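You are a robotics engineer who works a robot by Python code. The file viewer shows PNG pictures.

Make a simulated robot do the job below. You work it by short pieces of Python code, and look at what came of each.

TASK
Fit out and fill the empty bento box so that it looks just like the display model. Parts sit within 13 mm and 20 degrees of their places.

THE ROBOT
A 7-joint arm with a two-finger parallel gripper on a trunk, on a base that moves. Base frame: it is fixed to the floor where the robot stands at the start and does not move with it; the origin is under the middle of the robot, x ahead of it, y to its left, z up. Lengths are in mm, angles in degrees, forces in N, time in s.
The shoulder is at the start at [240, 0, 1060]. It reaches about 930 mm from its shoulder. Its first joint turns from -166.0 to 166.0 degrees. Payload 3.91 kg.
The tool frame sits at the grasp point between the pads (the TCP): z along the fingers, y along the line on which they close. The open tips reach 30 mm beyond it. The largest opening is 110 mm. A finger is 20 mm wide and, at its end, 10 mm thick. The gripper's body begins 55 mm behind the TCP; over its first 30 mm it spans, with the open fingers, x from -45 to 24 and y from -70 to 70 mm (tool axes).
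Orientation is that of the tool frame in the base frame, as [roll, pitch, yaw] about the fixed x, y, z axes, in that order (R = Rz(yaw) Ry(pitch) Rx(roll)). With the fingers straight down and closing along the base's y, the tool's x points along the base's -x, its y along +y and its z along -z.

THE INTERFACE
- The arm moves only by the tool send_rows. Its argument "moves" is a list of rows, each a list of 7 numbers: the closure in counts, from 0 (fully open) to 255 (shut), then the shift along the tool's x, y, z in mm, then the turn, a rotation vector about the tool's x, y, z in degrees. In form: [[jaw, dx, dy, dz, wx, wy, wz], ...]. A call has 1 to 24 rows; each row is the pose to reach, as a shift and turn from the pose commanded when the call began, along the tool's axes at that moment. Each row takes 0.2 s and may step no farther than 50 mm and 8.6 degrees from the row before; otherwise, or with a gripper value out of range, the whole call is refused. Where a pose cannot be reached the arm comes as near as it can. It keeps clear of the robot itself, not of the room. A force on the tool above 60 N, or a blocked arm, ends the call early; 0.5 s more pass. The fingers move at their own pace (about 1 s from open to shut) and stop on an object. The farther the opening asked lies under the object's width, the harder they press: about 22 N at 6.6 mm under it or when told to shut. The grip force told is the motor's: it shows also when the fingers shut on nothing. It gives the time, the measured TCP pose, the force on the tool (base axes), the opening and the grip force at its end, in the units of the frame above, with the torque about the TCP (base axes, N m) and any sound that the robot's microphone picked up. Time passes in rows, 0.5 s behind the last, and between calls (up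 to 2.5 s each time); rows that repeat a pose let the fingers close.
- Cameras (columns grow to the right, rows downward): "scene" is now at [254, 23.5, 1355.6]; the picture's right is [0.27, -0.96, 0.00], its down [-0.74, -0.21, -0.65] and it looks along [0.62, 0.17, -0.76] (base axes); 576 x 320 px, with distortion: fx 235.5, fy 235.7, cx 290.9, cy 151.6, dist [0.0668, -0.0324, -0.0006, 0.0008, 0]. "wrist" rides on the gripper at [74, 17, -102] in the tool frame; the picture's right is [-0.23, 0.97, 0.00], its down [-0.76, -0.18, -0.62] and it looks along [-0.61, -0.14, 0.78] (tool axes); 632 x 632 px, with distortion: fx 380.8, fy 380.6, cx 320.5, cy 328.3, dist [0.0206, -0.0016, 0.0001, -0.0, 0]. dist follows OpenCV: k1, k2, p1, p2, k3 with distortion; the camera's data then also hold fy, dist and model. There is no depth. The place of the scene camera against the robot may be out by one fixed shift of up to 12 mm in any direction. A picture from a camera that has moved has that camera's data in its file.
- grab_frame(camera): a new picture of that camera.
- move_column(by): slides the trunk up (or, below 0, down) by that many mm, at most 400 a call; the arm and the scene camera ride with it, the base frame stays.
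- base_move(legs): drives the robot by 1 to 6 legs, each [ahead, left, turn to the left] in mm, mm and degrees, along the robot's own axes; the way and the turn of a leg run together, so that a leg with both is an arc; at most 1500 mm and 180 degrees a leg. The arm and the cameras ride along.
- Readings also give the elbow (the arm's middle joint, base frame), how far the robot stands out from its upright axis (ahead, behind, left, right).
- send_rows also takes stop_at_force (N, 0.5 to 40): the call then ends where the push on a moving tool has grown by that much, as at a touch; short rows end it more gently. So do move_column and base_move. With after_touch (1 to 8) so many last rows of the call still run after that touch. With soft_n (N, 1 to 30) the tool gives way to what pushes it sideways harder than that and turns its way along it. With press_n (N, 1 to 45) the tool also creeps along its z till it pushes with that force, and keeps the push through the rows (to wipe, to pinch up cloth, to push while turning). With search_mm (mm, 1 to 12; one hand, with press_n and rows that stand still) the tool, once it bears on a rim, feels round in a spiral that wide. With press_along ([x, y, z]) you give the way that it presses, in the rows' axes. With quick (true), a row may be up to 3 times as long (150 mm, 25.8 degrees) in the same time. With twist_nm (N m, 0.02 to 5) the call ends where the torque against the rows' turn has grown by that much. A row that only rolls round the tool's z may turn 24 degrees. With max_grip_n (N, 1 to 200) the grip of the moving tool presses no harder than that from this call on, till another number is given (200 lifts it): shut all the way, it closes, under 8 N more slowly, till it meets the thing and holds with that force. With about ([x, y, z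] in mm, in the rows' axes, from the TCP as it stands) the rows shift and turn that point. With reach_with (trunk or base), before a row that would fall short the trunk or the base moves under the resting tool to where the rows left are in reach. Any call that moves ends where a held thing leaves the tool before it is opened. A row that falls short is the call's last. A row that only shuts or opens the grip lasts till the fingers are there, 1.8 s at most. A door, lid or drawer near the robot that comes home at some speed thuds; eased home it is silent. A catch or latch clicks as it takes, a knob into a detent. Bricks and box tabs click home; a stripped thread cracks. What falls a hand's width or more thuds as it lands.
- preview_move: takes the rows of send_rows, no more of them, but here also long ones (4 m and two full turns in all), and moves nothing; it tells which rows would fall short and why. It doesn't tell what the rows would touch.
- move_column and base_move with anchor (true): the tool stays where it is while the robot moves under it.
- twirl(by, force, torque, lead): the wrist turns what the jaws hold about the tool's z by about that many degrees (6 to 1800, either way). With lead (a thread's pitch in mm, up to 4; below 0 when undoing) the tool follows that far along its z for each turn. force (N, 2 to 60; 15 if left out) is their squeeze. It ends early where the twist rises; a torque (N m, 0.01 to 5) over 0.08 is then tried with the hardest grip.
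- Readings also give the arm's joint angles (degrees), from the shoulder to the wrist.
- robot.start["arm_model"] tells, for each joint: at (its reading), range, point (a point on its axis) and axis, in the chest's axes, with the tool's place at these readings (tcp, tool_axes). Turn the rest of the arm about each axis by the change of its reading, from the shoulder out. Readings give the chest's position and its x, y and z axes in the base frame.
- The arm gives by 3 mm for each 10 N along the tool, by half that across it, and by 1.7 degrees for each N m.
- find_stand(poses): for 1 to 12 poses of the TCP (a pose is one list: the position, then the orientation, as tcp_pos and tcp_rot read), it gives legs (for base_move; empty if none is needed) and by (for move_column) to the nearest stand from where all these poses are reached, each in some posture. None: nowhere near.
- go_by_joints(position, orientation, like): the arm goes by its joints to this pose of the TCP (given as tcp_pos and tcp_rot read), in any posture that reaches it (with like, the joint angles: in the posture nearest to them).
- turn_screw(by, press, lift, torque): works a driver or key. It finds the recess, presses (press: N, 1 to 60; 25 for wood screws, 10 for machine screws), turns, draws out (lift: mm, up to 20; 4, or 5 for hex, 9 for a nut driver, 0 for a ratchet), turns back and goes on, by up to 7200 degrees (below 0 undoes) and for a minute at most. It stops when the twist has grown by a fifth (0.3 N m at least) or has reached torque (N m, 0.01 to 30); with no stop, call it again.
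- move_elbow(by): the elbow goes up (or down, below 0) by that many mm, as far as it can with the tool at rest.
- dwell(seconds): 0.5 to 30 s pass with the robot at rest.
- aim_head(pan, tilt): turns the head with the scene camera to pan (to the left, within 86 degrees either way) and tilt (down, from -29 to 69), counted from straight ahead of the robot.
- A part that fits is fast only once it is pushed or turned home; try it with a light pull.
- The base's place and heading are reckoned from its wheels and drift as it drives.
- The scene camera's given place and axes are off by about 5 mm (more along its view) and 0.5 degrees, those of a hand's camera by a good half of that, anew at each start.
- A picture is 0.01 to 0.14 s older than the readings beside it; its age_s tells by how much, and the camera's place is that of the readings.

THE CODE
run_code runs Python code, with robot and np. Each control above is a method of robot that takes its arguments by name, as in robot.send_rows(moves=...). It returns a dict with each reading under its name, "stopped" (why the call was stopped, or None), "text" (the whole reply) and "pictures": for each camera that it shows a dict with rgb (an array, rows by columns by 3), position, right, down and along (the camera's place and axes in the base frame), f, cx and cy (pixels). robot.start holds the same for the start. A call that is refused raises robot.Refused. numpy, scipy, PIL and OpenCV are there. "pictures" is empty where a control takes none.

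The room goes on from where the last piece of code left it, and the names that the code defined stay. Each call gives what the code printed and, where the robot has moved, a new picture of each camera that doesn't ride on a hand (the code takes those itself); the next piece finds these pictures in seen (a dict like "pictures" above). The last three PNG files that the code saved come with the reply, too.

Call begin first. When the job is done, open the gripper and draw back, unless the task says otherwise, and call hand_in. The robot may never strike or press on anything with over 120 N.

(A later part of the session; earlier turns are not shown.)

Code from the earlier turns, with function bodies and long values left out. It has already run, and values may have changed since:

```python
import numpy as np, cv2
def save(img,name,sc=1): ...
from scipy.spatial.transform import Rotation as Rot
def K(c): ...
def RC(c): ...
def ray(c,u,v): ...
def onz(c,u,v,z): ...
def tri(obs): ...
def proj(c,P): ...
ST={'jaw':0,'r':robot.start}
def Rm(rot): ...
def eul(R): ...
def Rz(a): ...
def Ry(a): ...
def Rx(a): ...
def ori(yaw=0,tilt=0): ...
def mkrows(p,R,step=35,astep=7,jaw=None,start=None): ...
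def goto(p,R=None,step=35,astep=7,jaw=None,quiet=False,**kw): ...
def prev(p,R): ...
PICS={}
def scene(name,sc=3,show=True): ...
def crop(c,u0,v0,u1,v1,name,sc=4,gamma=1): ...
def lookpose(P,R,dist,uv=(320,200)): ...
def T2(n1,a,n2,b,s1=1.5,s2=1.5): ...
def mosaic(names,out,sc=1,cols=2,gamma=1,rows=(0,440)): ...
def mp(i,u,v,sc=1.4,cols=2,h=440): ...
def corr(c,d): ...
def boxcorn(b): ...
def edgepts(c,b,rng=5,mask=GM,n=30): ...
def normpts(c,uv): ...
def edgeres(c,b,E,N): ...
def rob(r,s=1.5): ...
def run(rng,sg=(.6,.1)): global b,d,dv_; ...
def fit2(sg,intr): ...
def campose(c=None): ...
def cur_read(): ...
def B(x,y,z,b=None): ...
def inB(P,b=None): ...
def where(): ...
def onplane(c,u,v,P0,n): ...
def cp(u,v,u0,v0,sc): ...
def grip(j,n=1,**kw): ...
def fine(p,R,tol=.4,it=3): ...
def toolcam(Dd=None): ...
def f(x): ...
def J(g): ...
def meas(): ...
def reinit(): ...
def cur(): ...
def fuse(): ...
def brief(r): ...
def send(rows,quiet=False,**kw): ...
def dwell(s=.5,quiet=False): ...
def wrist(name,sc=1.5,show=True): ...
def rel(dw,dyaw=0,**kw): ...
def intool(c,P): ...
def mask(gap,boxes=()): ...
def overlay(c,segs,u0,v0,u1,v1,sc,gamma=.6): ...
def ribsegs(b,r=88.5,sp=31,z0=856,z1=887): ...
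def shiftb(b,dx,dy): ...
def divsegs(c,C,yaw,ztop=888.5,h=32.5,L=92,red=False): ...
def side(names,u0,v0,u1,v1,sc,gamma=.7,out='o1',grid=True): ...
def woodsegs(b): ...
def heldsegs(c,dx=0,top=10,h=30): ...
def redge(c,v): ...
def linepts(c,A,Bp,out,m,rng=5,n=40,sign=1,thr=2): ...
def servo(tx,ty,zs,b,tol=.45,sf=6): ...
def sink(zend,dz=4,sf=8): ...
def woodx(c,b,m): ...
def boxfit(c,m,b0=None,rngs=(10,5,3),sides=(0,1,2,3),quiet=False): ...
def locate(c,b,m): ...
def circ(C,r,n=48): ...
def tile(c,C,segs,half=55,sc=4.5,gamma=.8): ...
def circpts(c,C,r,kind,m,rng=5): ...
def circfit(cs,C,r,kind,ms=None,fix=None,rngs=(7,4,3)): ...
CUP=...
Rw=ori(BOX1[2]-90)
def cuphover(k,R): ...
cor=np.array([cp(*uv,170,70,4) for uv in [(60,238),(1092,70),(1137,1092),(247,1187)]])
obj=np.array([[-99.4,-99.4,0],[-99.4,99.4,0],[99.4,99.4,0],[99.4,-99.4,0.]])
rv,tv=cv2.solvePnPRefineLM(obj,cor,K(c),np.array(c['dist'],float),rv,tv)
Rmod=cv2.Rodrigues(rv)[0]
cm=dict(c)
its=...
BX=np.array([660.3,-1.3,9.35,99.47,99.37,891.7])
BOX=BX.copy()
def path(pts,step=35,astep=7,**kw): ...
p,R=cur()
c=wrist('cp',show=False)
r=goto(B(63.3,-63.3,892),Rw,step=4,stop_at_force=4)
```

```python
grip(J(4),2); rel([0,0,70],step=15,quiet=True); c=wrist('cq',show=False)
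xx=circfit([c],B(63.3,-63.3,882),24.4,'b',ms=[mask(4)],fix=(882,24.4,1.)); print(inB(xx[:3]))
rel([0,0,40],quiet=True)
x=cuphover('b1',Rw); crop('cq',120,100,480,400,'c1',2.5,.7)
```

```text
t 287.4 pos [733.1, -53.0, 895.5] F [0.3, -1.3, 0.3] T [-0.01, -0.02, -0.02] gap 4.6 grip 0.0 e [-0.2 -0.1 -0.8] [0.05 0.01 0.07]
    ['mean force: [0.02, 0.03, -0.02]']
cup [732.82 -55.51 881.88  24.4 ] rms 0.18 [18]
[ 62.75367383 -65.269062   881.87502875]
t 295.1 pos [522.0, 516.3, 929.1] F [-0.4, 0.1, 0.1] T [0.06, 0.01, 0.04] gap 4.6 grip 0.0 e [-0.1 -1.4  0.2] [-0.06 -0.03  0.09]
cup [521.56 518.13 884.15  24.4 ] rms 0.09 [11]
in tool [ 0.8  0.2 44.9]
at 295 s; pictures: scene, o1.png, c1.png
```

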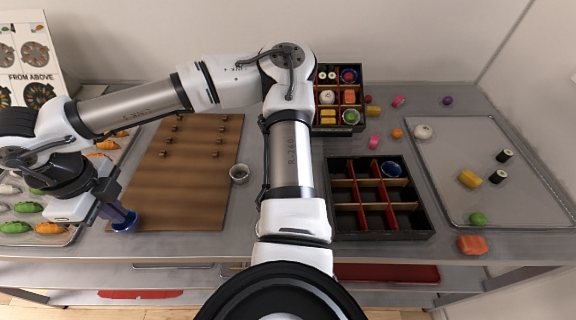

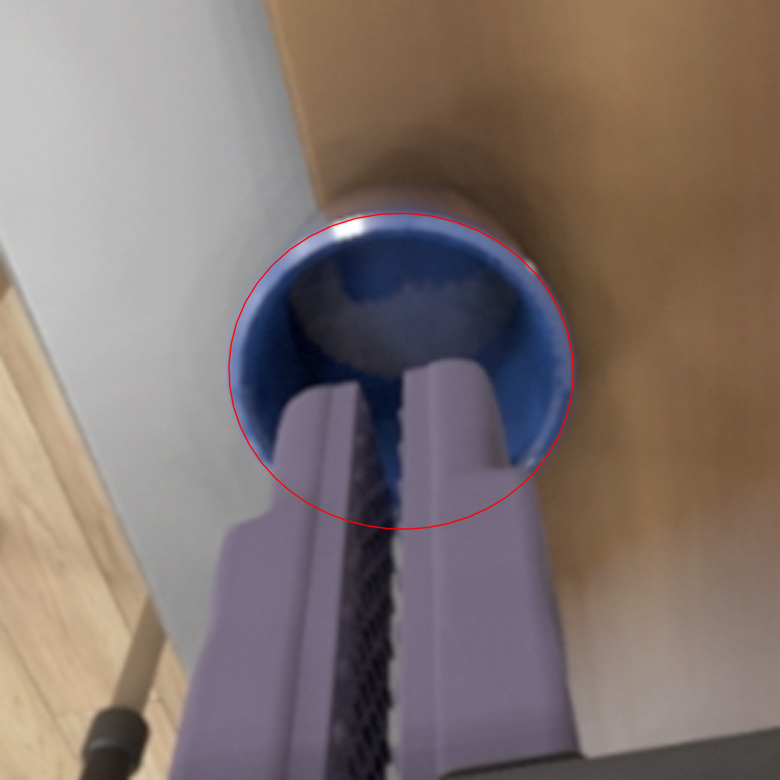

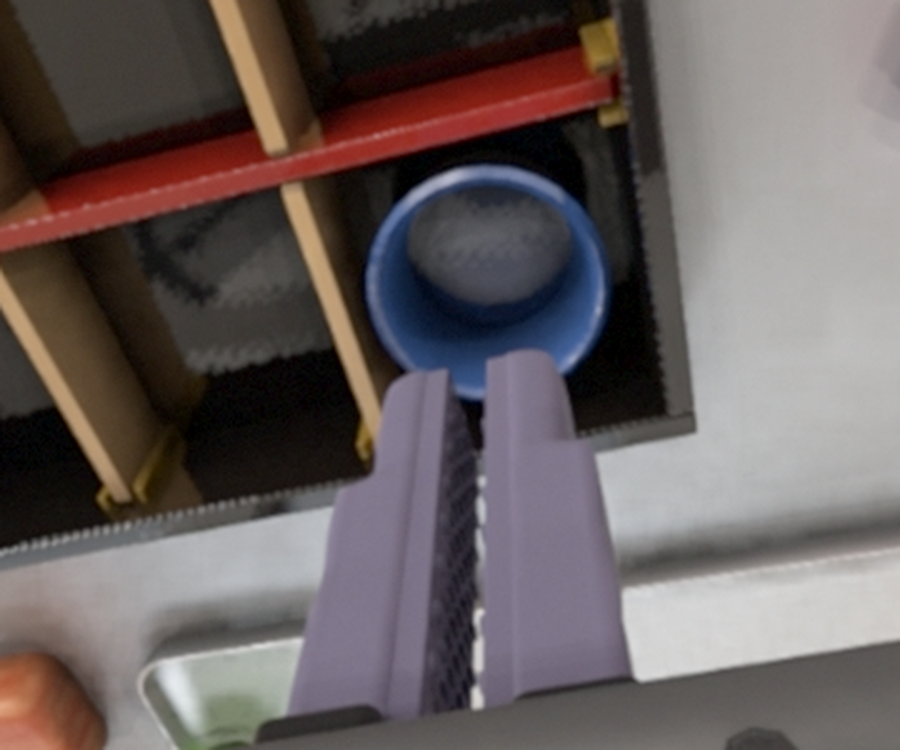

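```python
def cupmove(x,cell,R,via=None,zin=None):
    zin=x[2]+14 if zin is None else zin
    r=goto([x[0],x[1],zin],R,step=6,stop_at_force=5); assert not r['stopped']
    r=grip(J(22),1); assert 10<r['finger_gap']<18, r['finger_gap']
    r=rel([0,0,8],step=4); c=wrist('ci',show=False); assert r['finger_gap']<18
    p,_=cur()
    pts=[([p[0],p[1],955],R,25)]+([(via,R)] if via is not None else [])+[(B(*cell,955),R),(B(*cell,940),R,15)]
    r=path(pts); wrist('cp',show=False); assert r['finger_gap']<18.5
    r=goto(B(*cell,892),R,step=4,stop_at_force=4); wrist('cp2',show=False)
    mosaic(['cp','cp2'],'m',1.4,gamma=.7)
prev(B(-63.3,63.3,895),Rw)
cupmove(x,(-63.3,63.8),Rw,via=[630,280,955],zin=898)
```

```text
would fall short: row 3, 4, 5 (row 3: joint 4 at its end (1 is at the shoulder); short by 85.0 mm and 0.0 degrees; the last pose is in reach with the trunk moved by -50.0 mm; with reach_with the robot looks for a place from which the rows are in reach)
t 296.9 pos [520.9, 518.6, 896.7] F [1.0, -0.4, 0.5] T [-0.03, -0.04, 0.0] gap 4.6 grip 0.1 e [-0.6  1.  -1.4] [0.01 0.03 0.04]
t 302.1 pos [520.9, 518.6, 896.6] F [0.2, 0.0, 0.0] T [-0.02, -0.02, 0.01] gap 14.7 grip 0.1 e [-0.6  1.  -1.4] [0.01 0.03 0.04]
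    ['mean force: [-0.13, 0.07, -0.42]']
t 302.7 pos [521.6, 518.9, 905.2] F [0.6, -0.7, -0.1] T [-0.02, 0.0, 0.01] gap 14.7 grip 0.1 e [ 0.6  0.6 -0.9] [ 0.03 -0.01  0.1 ]
t 306.8 pos [589.4, 51.1, 941.3] F [-0.3, -0.5, -0.5] T [0.03, 0.02, 0.02] gap 14.8 grip 0.1 e [ 2.  -0.8  1.6] [0.07 0.06 0.13]
   !! pose off command by (array([ 2.8, -0.8, 34. ]), array([-0.04,  0.06,  0.11]))
t 308.1 pos [590.1, 50.3, 926.3] F [-0.2, 0.1, -0.4] T [0.0, 0.01, -0.04] gap 14.8 grip 0.1 e [ 2.8 -0.8 34. ] [-0.04  0.06  0.11]
    ['out of reach, approached as far as the arm can: row 5 (row 5: joint 4 at its end (1 is at the shoulder); short by 5.0 mm and 0.0 degrees)']
at 308 s; pictures: scene, m.png
```

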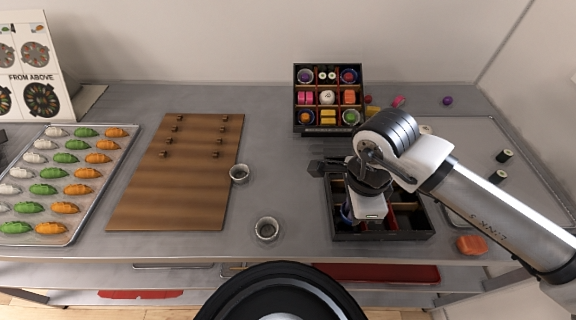

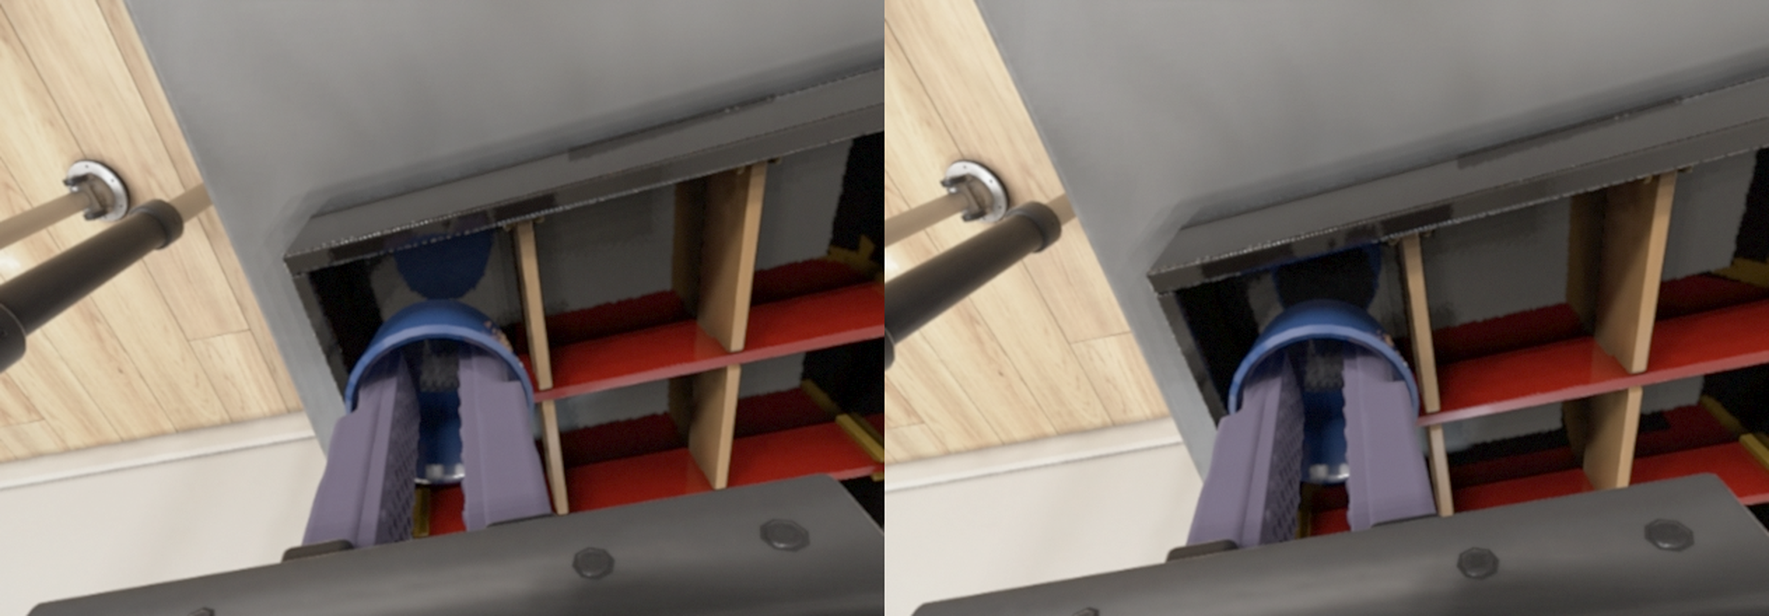

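```python
print(ST['r']['joint angles'])
reinit(); rel([0,0,14],step=7)
r=robot.move_column(by=-70,anchor=True); ST['r']=r; print(r['text']); reinit(); where()
goto(B(-63.3,63.8,942),Rw); c=wrist('cp',show=False); 
save(overlay(c,ribsegs(BOX,r=90,z0=857,z1=888)+woodsegs(BOX),150,60,632,400,3,.6),'o2.png')
```

```text
[103.6, 93.9, -75.4, 146.9, -75.6, 94.7, -47.4]
t 311.2 pos [589.8, 51.2, 939.4] F [0.4, -0.9, -0.8] T [0.0, 0.0, 0.0] gap 14.8 grip 0.0 e [-0.6  0.1 -0.6] [-0.01 -0.04  0.  ]
clock: 312.9
tcp_pos: [590.0, 51.0, 939.6]
tcp_rot: [180.0, 0.0, 99.4]
force: [0.1, 0.4, 0.0]
torque: [-0.01, -0.01, 0.0]
finger_gap: 14.8
grip_force: 0.0
joint angles: [102.8, 99.7, -61.0, 141.2, -61.1, 99.7, -48.3]
elbow: [344.7, -201.7, 1067.2]
trunk travel left (down, up): [-504.0, 178.0]
robot x, y, heading: [106.7, 113.7, 7.4]
stands out: [526.0, 340.0, 340.0, 426.0]
chest position: [246.8, 136.5, 990.3]
chest axes: [[0.9912, 0.1326, -0.0001], [-0.1326, 0.9912, 0.0], [0.0001, 0.0, 1.0]]
head pan, tilt: [0.0, 49.9]
TCP [589.79  50.46 939.74] inB [-61.16  62.53 939.74] rot rel [ -0.02  -0.05 -80.59]
t 313.6 pos [588.1, 51.5, 942.5] F [0.0, 1.5, -0.6] T [0.05, 0.03, -0.03] gap 14.8 grip 0.1 e [0.8 0.  0.4] [-0.04  0.    0.14]
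at 314 s; pictures: scene, o2.png
```

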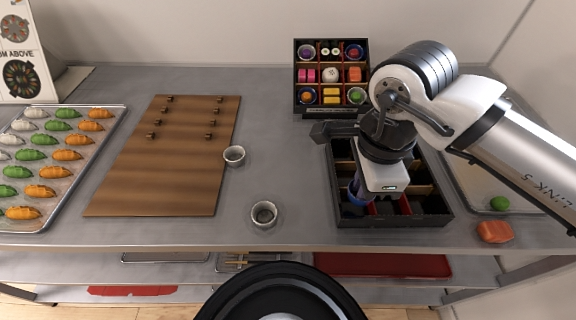

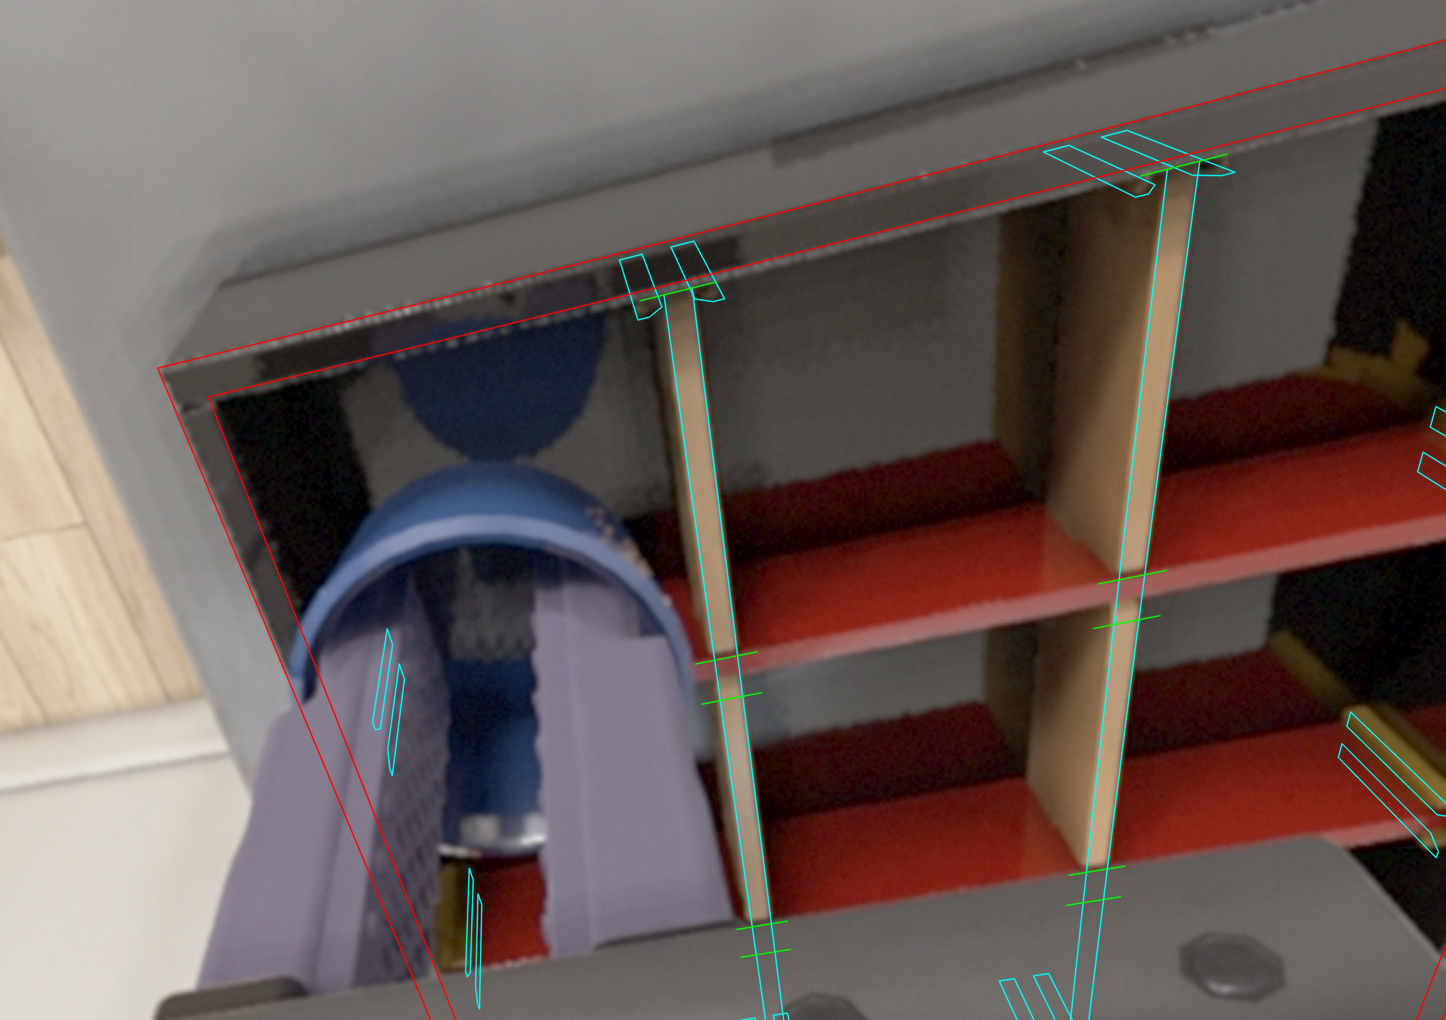

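```python
def reach(p,R):
    t=robot.preview_move(moves=mkrows(p,R,30,20)[-24:] if len(mkrows(p,R,30,20))<=24 else mkrows(p,R,100,30))['text']; 
    if 'every row' not in t: print(t)
    return 'every row' in t
assert reach(B(-63.3,64.3,892),Rw)
r=goto(B(-63.3,64.3,892),Rw,step=4,stop_at_force=4)
assert r['stopped'] and r['tcp_pos'][2]<900
grip(J(4),1); rel([0,0,70],step=15,quiet=True); c=wrist('cq',show=False)
xx=circfit([c],B(-63.3,63.3,882),24.4,'b',ms=[mask(4)],fix=(882,24.4,1.)); print(inB(xx[:3]))
goto([650,200,1010],Rw,quiet=True)
x=cuphover('s1',Rw); crop('cq',120,100,480,400,'c1',2.5,.7)
```

```text
t 319.0 pos [587.1, 51.4, 895.1] F [0.4, 0.1, 0.0] T [0.0, -0.02, -0.01] gap 14.9 grip 0.1 e [0.8 0.  0.4] [-0.04  0.    0.14]
    ["stopped in row 13: the force on the tool changed by as much as was asked; the commanded pose now lies on the row's line, as far along as the tool got"]
t 319.9 pos [587.1, 51.4, 895.1] F [0.3, -0.4, -0.1] T [-0.01, 0.0, -0.02] gap 3.6 grip 0.1 e [0.8 0.  0.4] [-0.04  0.    0.14]
    ['mean force: [0.32, -0.29, -0.02]']
cup [588.17  52.35 881.47  24.39] rms 0.22 [20]
[-62.45507966  64.6524264  881.47189765]
t 325.2 pos [679.8, 319.3, 920.6] F [-0.4, 0.3, 0.1] T [0.0, -0.01, 0.01] gap 3.6 grip 0.1 e [ 0.8  0.7 -0.5] [0.01 0.27 0.07]
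cup [677.64 316.97 876.35  24.41] rms 0.12 [11]
in tool [-1.3 -1.4 44.6]
at 325 s; pictures: scene, o1.png, c1.png
```

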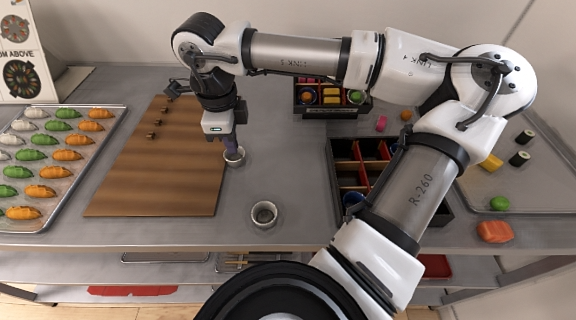

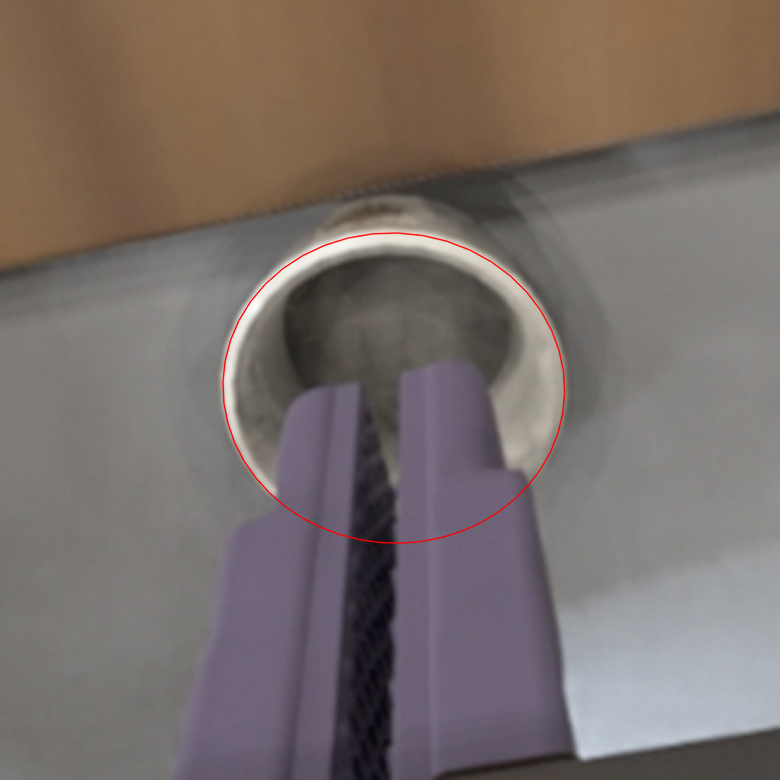

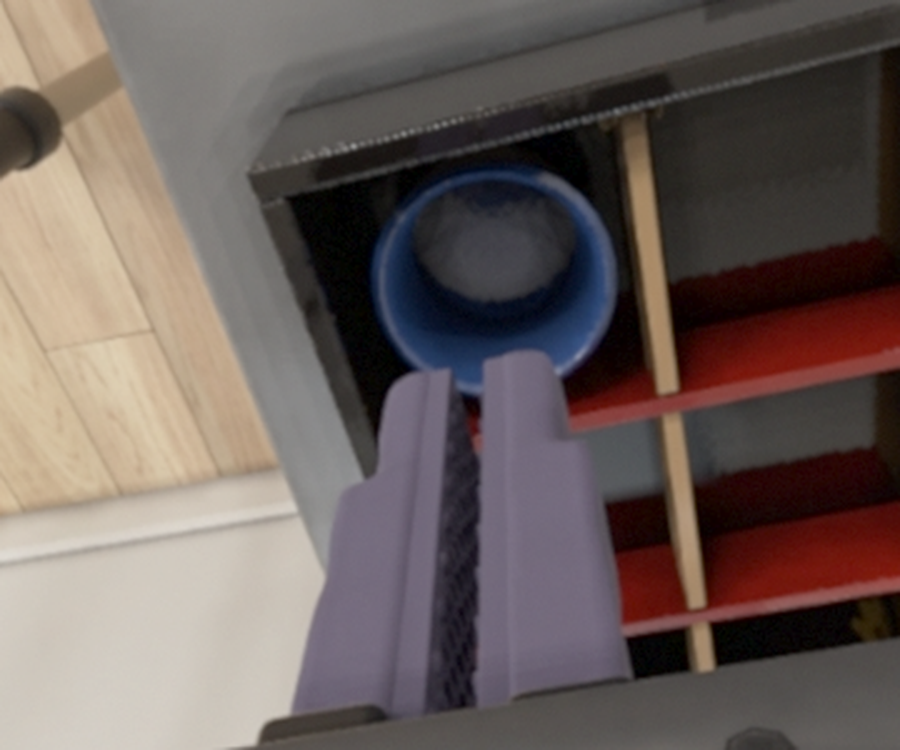

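```python
cupmove(x,(63.3,63.8),Rw,zin=890)
r=ST['r']; assert r['stopped'] and r['tcp_pos'][2]<900
grip(J(4),1); rel([0,0,70],step=15,quiet=True); c=wrist('cq',show=False)
xx=circfit([c],B(63.3,63.3,882),24.4,'s',ms=[mask(4)],fix=(882,24.4,1.)); print(inB(xx[:3]))
crop('cq',120,100,480,400,'c1',2.5,.7)
```

```text
t 326.9 pos [677.6, 316.3, 889.3] F [0.5, -0.8, 0.3] T [0.0, -0.01, -0.01] gap 3.6 grip 0.0 e [ 0.8 -0.8 -0.3] [0.07 0.24 0.11]
t 332.0 pos [677.6, 316.3, 889.1] F [-0.3, -0.3, -0.6] T [-0.04, 0.0, 0.0] gap 14.7 grip 0.0 e [ 0.8 -0.8 -0.3] [0.07 0.24 0.11]
    ['mean force: [0.05, -0.04, -0.42]']
t 332.9 pos [679.1, 315.4, 897.5] F [-0.6, -0.8, -1.4] T [0.01, -0.01, -0.03] gap 14.8 grip 0.0 e [ 0.7 -1.1  0.1] [ 0.02  0.21 -0.01]
t 335.7 pos [713.9, 70.4, 941.2] F [0.7, 0.8, 0.7] T [0.01, -0.01, 0.0] gap 14.8 grip 0.0 e [ 1.7 -1.6  0.3] [0.15 0.31 0.07]
t 339.2 pos [711.7, 71.9, 896.0] F [0.1, 0.4, 0.1] T [0.01, 0.0, 0.01] gap 14.9 grip 0.1 e [ 1.7 -1.6  0.3] [0.15 0.31 0.07]
    ["stopped in row 13: the force on the tool changed by as much as was asked; the commanded pose now lies on the row's line, as far along as the tool got"]
t 341.4 pos [711.7, 71.9, 896.1] F [0.1, 0.6, -0.3] T [-0.02, 0.02, -0.02] gap 6.1 grip 0.1 e [ 1.7 -1.6  0.3] [0.15 0.31 0.07]
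    ['mean force: [-0.35, 0.01, -0.06]']
cup [711.05  73.53 881.24  24.39] rms 0.24 [20]
[ 62.22988221  65.5934156  881.23714289]
at 343 s; pictures: scene, m.png, c1.png
```

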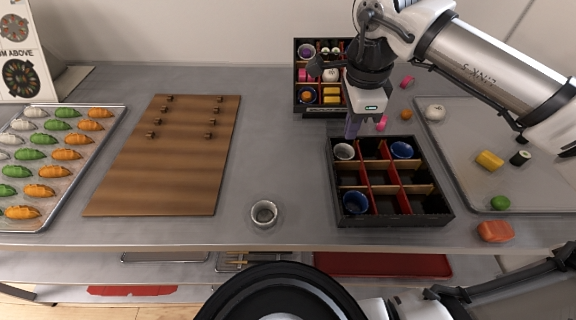

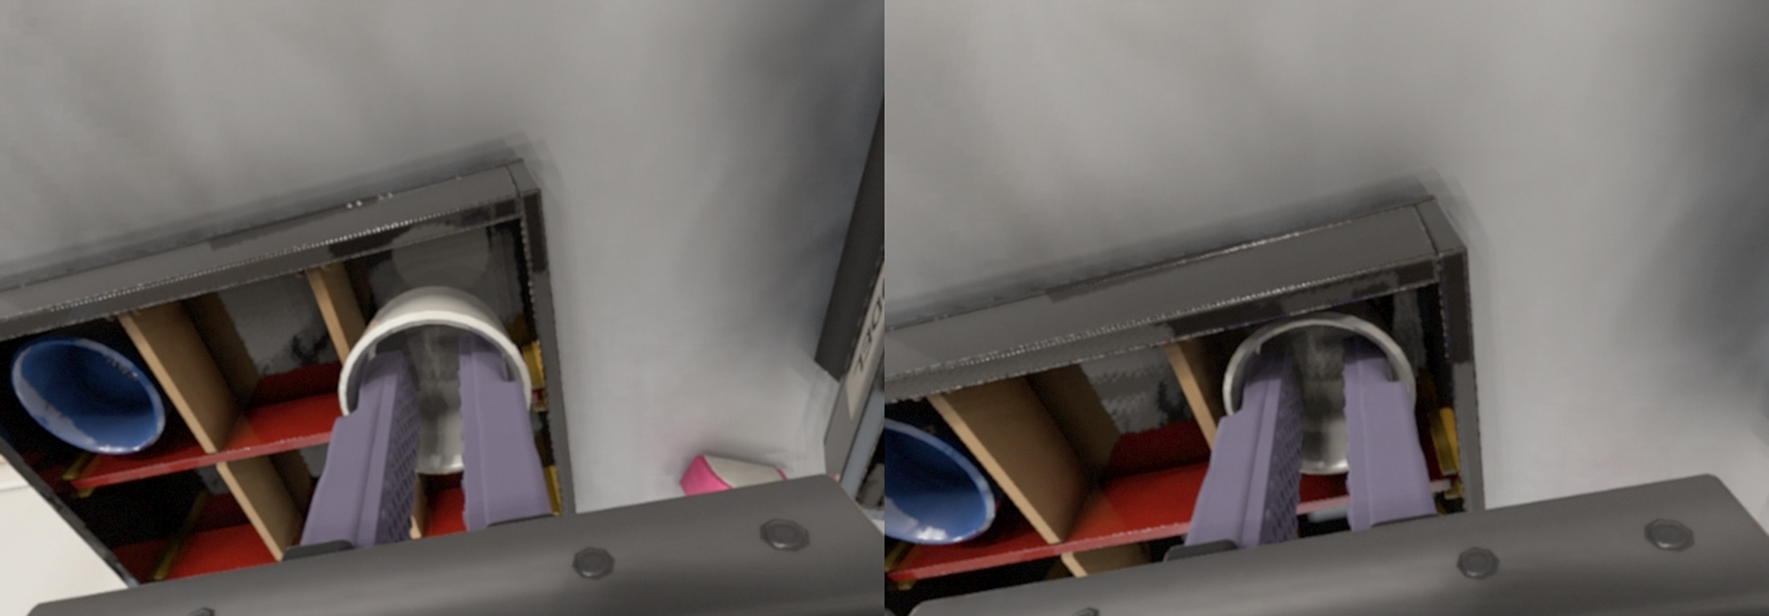

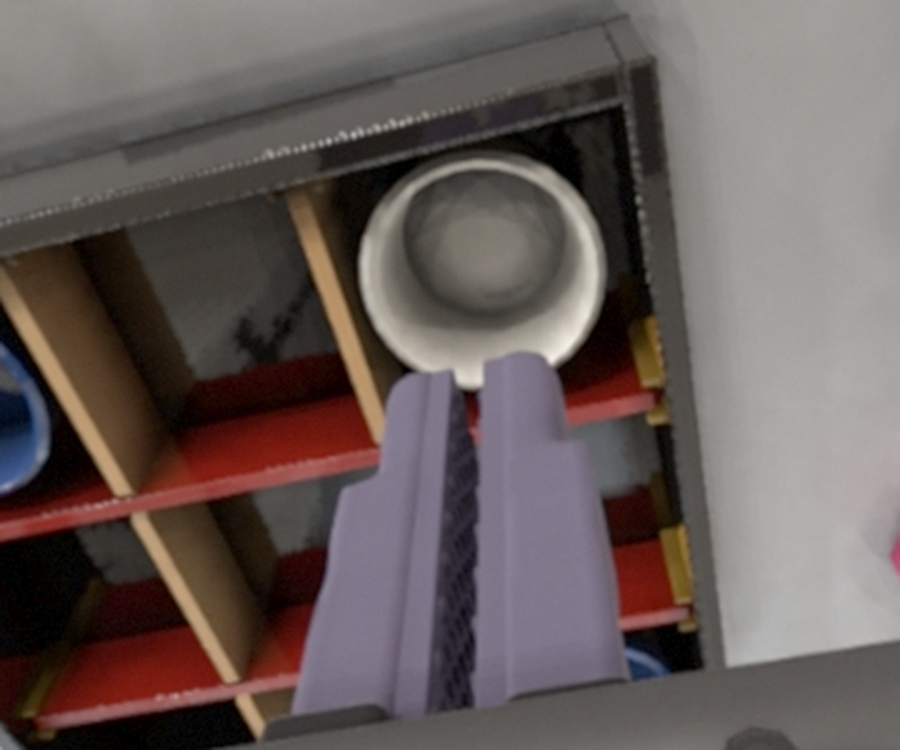

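```python
goto([640,180,1000],Rw)
def column(by):
    p,R=cur(); r=robot.move_column(by=by,anchor=True); ST['r']=r; reinit(); print(r['stopped'],r['joint angles'],r['elbow'],r['chest position'],r['stands out'],(cur()[0]-p).round(1))
column(-90)
assert reach([*CUP['s2'][:2],888],Rw)
x=cuphover('s2',Rw); print(ST['r']['joint angles'],ST['r']['elbow'])
```

```text
t 344.1 pos [640.3, 179.0, 999.3] F [-0.4, -0.9, -0.4] T [0.0, 0.03, 0.02] gap 3.4 grip 0.1 e [-0.2 -1.2 -0.1] [-0.16 -0.12 -0.  ]
None [77.6, 115.3, -56.2, 127.3, -49.4, 98.2, -31.2] [483.9, -136.9, 1130.2] [248.1, 135.4, 960.3] [591.0, 340.0, 340.0, 375.0] [-0.7 -0.4  1.7]
would fall short: row 6 (row 6: joint 4 at its end (1 is at the shoulder); short by 27.0 mm and 0.0 degrees; the last pose is in reach with the trunk moved by -50.0 mm; with reach_with the robot looks for a place from which the rows are in reach)
Traceback (most recent call last):
  File "code75", line 6, in <module>
    assert reach([*CUP['s2'][:2],888],Rw)
           ~~~~~^^^^^^^^^^^^^^^^^^^^^^^^^
AssertionError
at 345 s; pictures: scene
```

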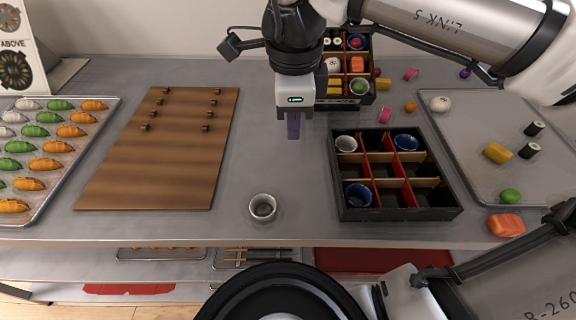

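```python
goto([700,150,1060],Rw,quiet=True); column(50)
r=robot.base_move(legs=[[-70,-60,0]]); ST['r']=r; print(r['text']); reinit()
Rd=ori(BOX[2])
def findbox(show=True,gap=110):
    global BOX
    goto(B(5,0,1075),ori(BOX[2]),jaw=J(gap),quiet=True); dwell(1,quiet=True); c=wrist('fb',show=False)
    b=boxfit(c,mask(gap),BOX,rngs=(10,5,3),sides=(0,2)); w_=woodx(c,b,mask(gap)); print(w_); b=shiftb(b,w_.mean(),0)
    b=locate(c,b,mask(gap)); b[5]=891.7; BOX=b; print(BOX.round(2))
    if show: save(overlay(c,ribsegs(BOX,r=90,z0=857,z1=888)+woodsegs(BOX),60,0,560,400,3,.7),'o2.png')
findbox()
```

```text
None [74.3, 112.4, -61.0, 117.1, -56.1, 103.1, -39.1] [504.8, -139.3, 1163.7] [247.2, 136.6, 1009.5] [648.0, 340.0, 340.0, 379.0] [ 0.3 -1.  -1.6]
clock: 348.9
tcp_pos: [637.9, 80.1, 1057.4]
tcp_rot: [-179.9, 0.0, 99.4]
force: [-0.5, 0.2, 0.3]
torque: [0.0, 0.02, -0.02]
finger_gap: 3.4
grip_force: 0.1
joint angles: [74.3, 112.4, -61.0, 117.0, -56.1, 103.1, -39.1]
elbow: [440.8, -205.4, 1167.4]
trunk travel left (down, up): [-524.0, 158.0]
robot x, y, heading: [42.9, 51.6, 7.9]
stands out: [648.0, 340.0, 340.0, 379.0]
chest position: [185.0, 67.1, 1008.4]
chest axes: [[0.991, 0.1338, 0.0001], [-0.1338, 0.991, 0.0002], [-0.0001, -0.0002, 1.0]]
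head pan, tilt: [0.0, 49.9]
box [660.37  -1.68   9.48 892.3 ] rms 0.05 n [50  0 31  0] TCP in box [   5.19   -0.06 1075.25]
[0.14307756 0.38363249]
   wood [-0.14  0.19] zrim 892.3 TCP in box [   4.9    -0.06 1075.25] yaw err -0.07
[660.65  -1.64   9.48  99.47  99.37 891.7 ]
at 353 s; pictures: scene, o2.png
```

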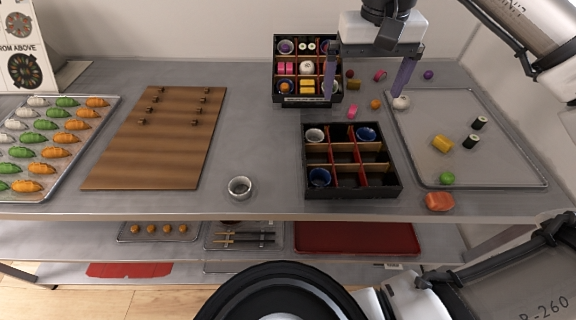

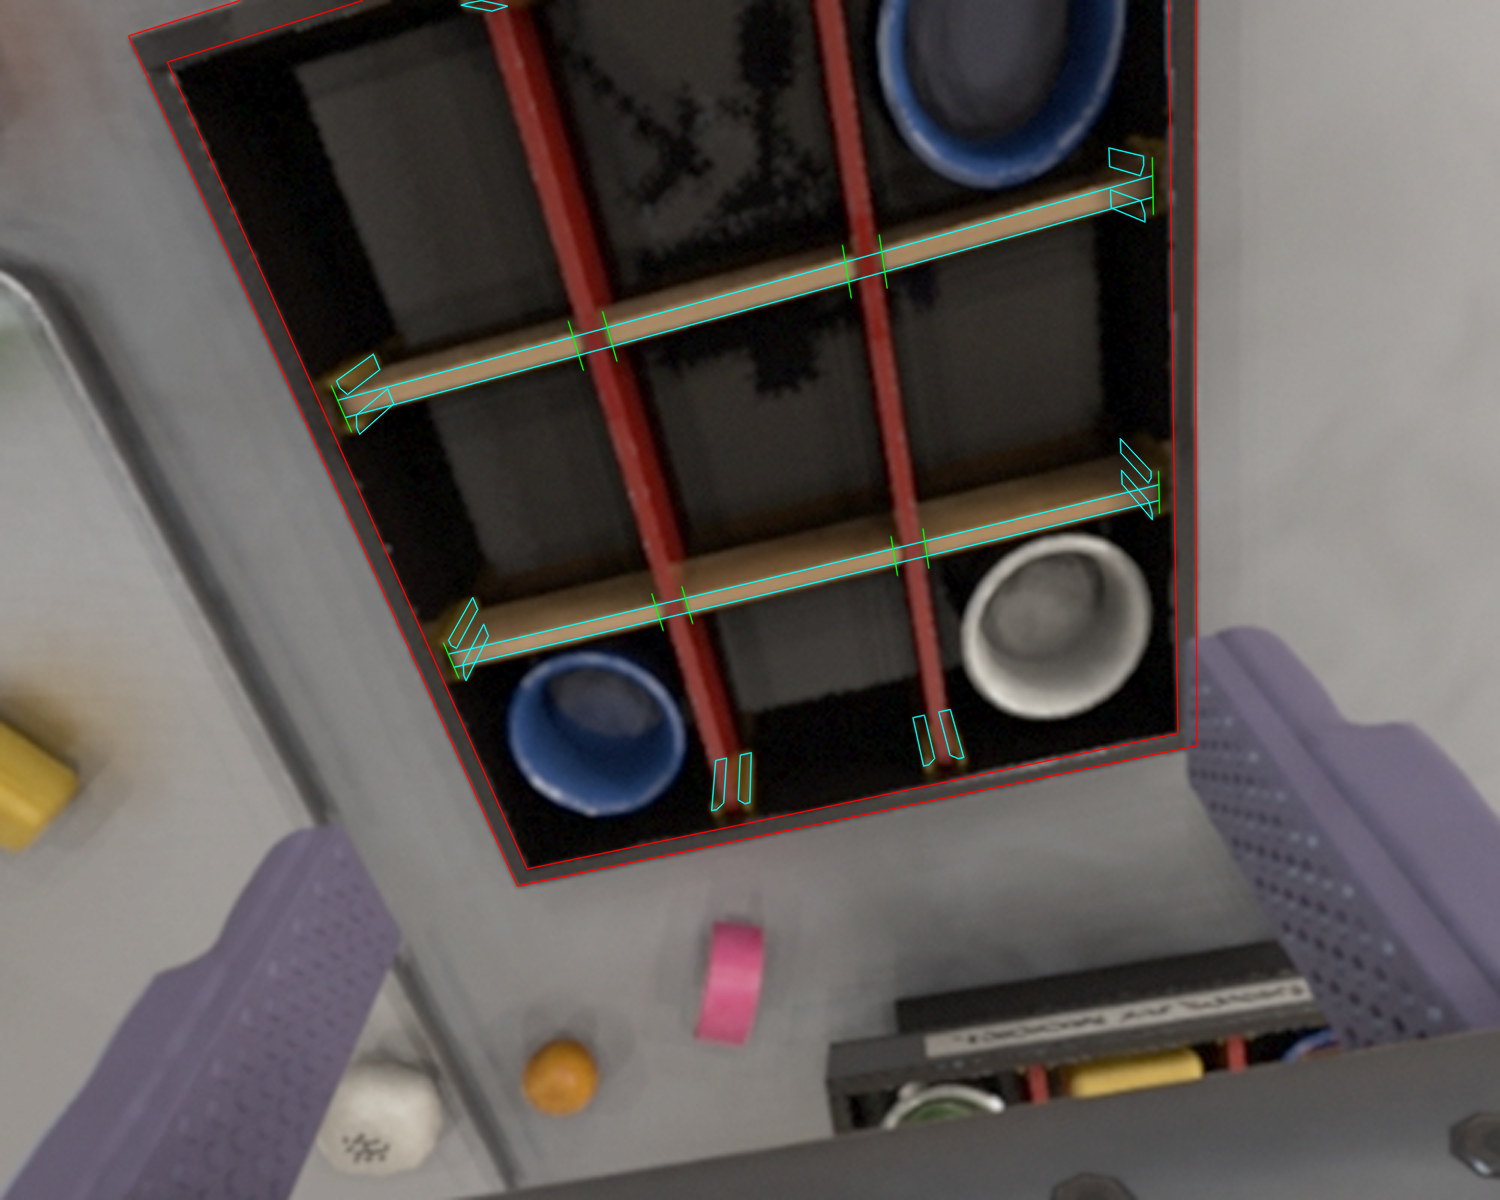

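```python
Rw=ori(BOX[2]-90)
goto([620,120,1030],Rw,jaw=J(4),quiet=True)
assert reach([*CUP['s2'][:2],888],Rw)
x=cuphover('s2',Rw); print(ST['r']['joint angles'],ST['r']['elbow'])
```

```text
t 358.4 pos [546.6, 220.4, 919.1] F [0.7, 0.1, -0.3] T [-0.04, 0.0, 0.01] gap 3.2 grip 0.1 e [-0.1  1.6 -1.7] [ 0.03 -0.06  0.02]
cup [544.96 219.03 876.44  24.41] rms 0.14 [11]
in tool [ 0.3 -1.5 44.2]
[54.3, 108.3, -73.6, 138.8, -66.0, 86.5, -5.4] [539.6, -141.0, 1134.2]
at 358 s; pictures: scene, o1.png
```

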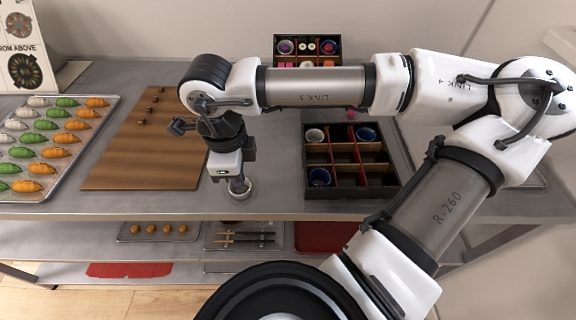

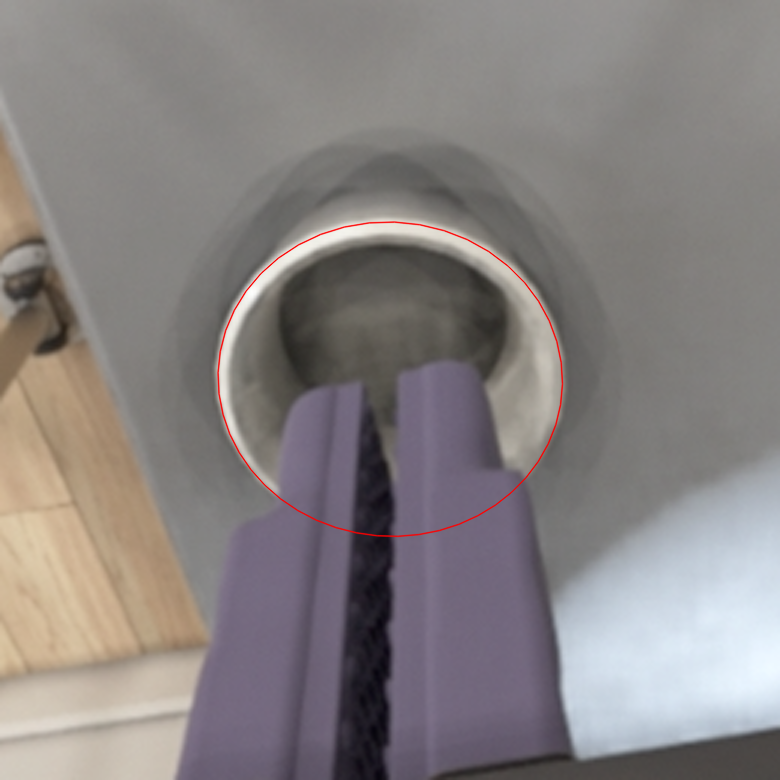

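```python
cupmove(x,(-63.3,-63.3),Rw,zin=890,via=[600,100,955])
r=ST['r']; assert r['stopped'] and r['tcp_pos'][2]<900
grip(J(4),1); rel([0,0,70],step=15,quiet=True); c=wrist('cq',show=False)
xx=circfit([c],B(-63.3,-63.3,882),24.4,'s',ms=[mask(4)],fix=(882,24.4,1.)); print(inB(xx[:3]))
rel([0,0,80],quiet=True,jaw=0)
for i,(P,yaw,dist) in enumerate([((660,-220,862),-82,320),((760,-260,862),-82,320),((760,-250,862),-20,320),((890,-110,862),-40,300)]):
    R=ori(yaw); p=lookpose(P,R,dist,(320,200)); 
    if not reach(p,R): continue
    r=goto(p,R); print(r['joint angles'],r['elbow']); dwell(quiet=True); wrist('f%d'%i,show=False)
mosaic([n for n in ['f0','f1','f2','f3'] if n in PICS],'m2',1.4)
```

```text
t 360.0 pos [545.6, 218.2, 889.3] F [-0.2, 0.2, -1.1] T [-0.01, 0.02, 0.01] gap 3.2 grip 0.1 e [ 0.8 -1.  -0.7] [ 0.03 -0.05  0.07]
t 365.2 pos [545.6, 218.2, 889.3] F [-0.2, -0.1, -0.6] T [0.0, -0.01, 0.03] gap 14.7 grip 0.0 e [ 0.8 -1.  -0.7] [ 0.03 -0.05  0.07]
    ['mean force: [0.01, 0.03, -0.28]']
t 366.1 pos [545.4, 219.4, 897.4] F [-0.7, 0.4, 0.0] T [-0.03, 0.02, 0.0] gap 14.7 grip 0.0 e [-0.1  0.1 -0.1] [ 0.04 -0.05  0.07]
t 369.3 pos [609.5, -73.2, 938.9] F [0.6, -0.2, -0.5] T [0.02, 0.02, 0.0] gap 14.8 grip 0.0 e [ 0.4  0.7 -1.4] [ 0.06 -0.08  0.04]
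t 372.5 pos [609.4, -73.9, 895.0] F [0.1, 0.0, 0.6] T [0.01, -0.01, 0.0] gap 14.9 grip 0.1 e [ 0.4  0.7 -1.4] [ 0.06 -0.08  0.04]
    ["stopped in row 12: the force on the tool changed by as much as was asked; the commanded pose now lies on the row's line, as far along as the tool got"]
t 375.3 pos [609.4, -73.9, 895.1] F [0.3, 0.8, 0.6] T [-0.04, 0.03, -0.04] gap 4.7 grip 0.1 e [ 0.4  0.7 -1.4] [ 0.06 -0.08  0.04]
    ['mean force: [0.13, 0.12, -0.07]']
cup [607.92 -71.8  882.07  24.4 ] rms 0.21 [21]
[-63.56277006 -60.52822611 882.07245873]
t 379.6 pos [664.5, -187.1, 1060.3] F [-1.0, -0.3, 0.5] T [-0.03, -0.01, -0.01] gap 110.0 grip 0.1 e [ 0.5 -0.7 -0.1] [ 0.18  0.22 -0.01]
[95.4, 110.2, -69.0, 96.3, -66.2, 107.4, -81.9] [328.4, -250.8, 1145.1]
t 381.3 pos [763.8, -224.9, 1060.9] F [-0.7, -0.1, -1.0] T [-0.03, -0.05, 0.02] gap 110.0 grip 0.1 e [-0.1  1.4  0.5] [-0.03  0.09  0.03]
[78.9, 110.8, -77.1, 71.6, -73.5, 108.2, -92.6] [423.9, -226.1, 1146.1]
t 384.0 pos [733.9, -230.3, 1062.2] F [-0.2, 0.1, -0.3] T [-0.01, -0.01, 0.01] gap 110.0 grip 0.0 e [0.8 1.9 1.3] [-0.21 -0.16 -0.17]
[83.8, 108.7, -72.4, 77.7, -74.6, 110.2, -152.6] [395.5, -239.0, 1131.4]
t 386.1 pos [872.9, -90.4, 1042.2] F [-0.3, 0.0, 0.1] T [0.03, 0.0, 0.03] gap 110.0 grip 0.0 e [-2.  -1.7  0.5] [-0.03  0.18  0.01]
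[55.6, 109.9, -81.5, 59.6, -76.4, 107.2, -124.8] [533.3, -145.3, 1133.8]
at 387 s; pictures: scene, m.png, m2.png
```

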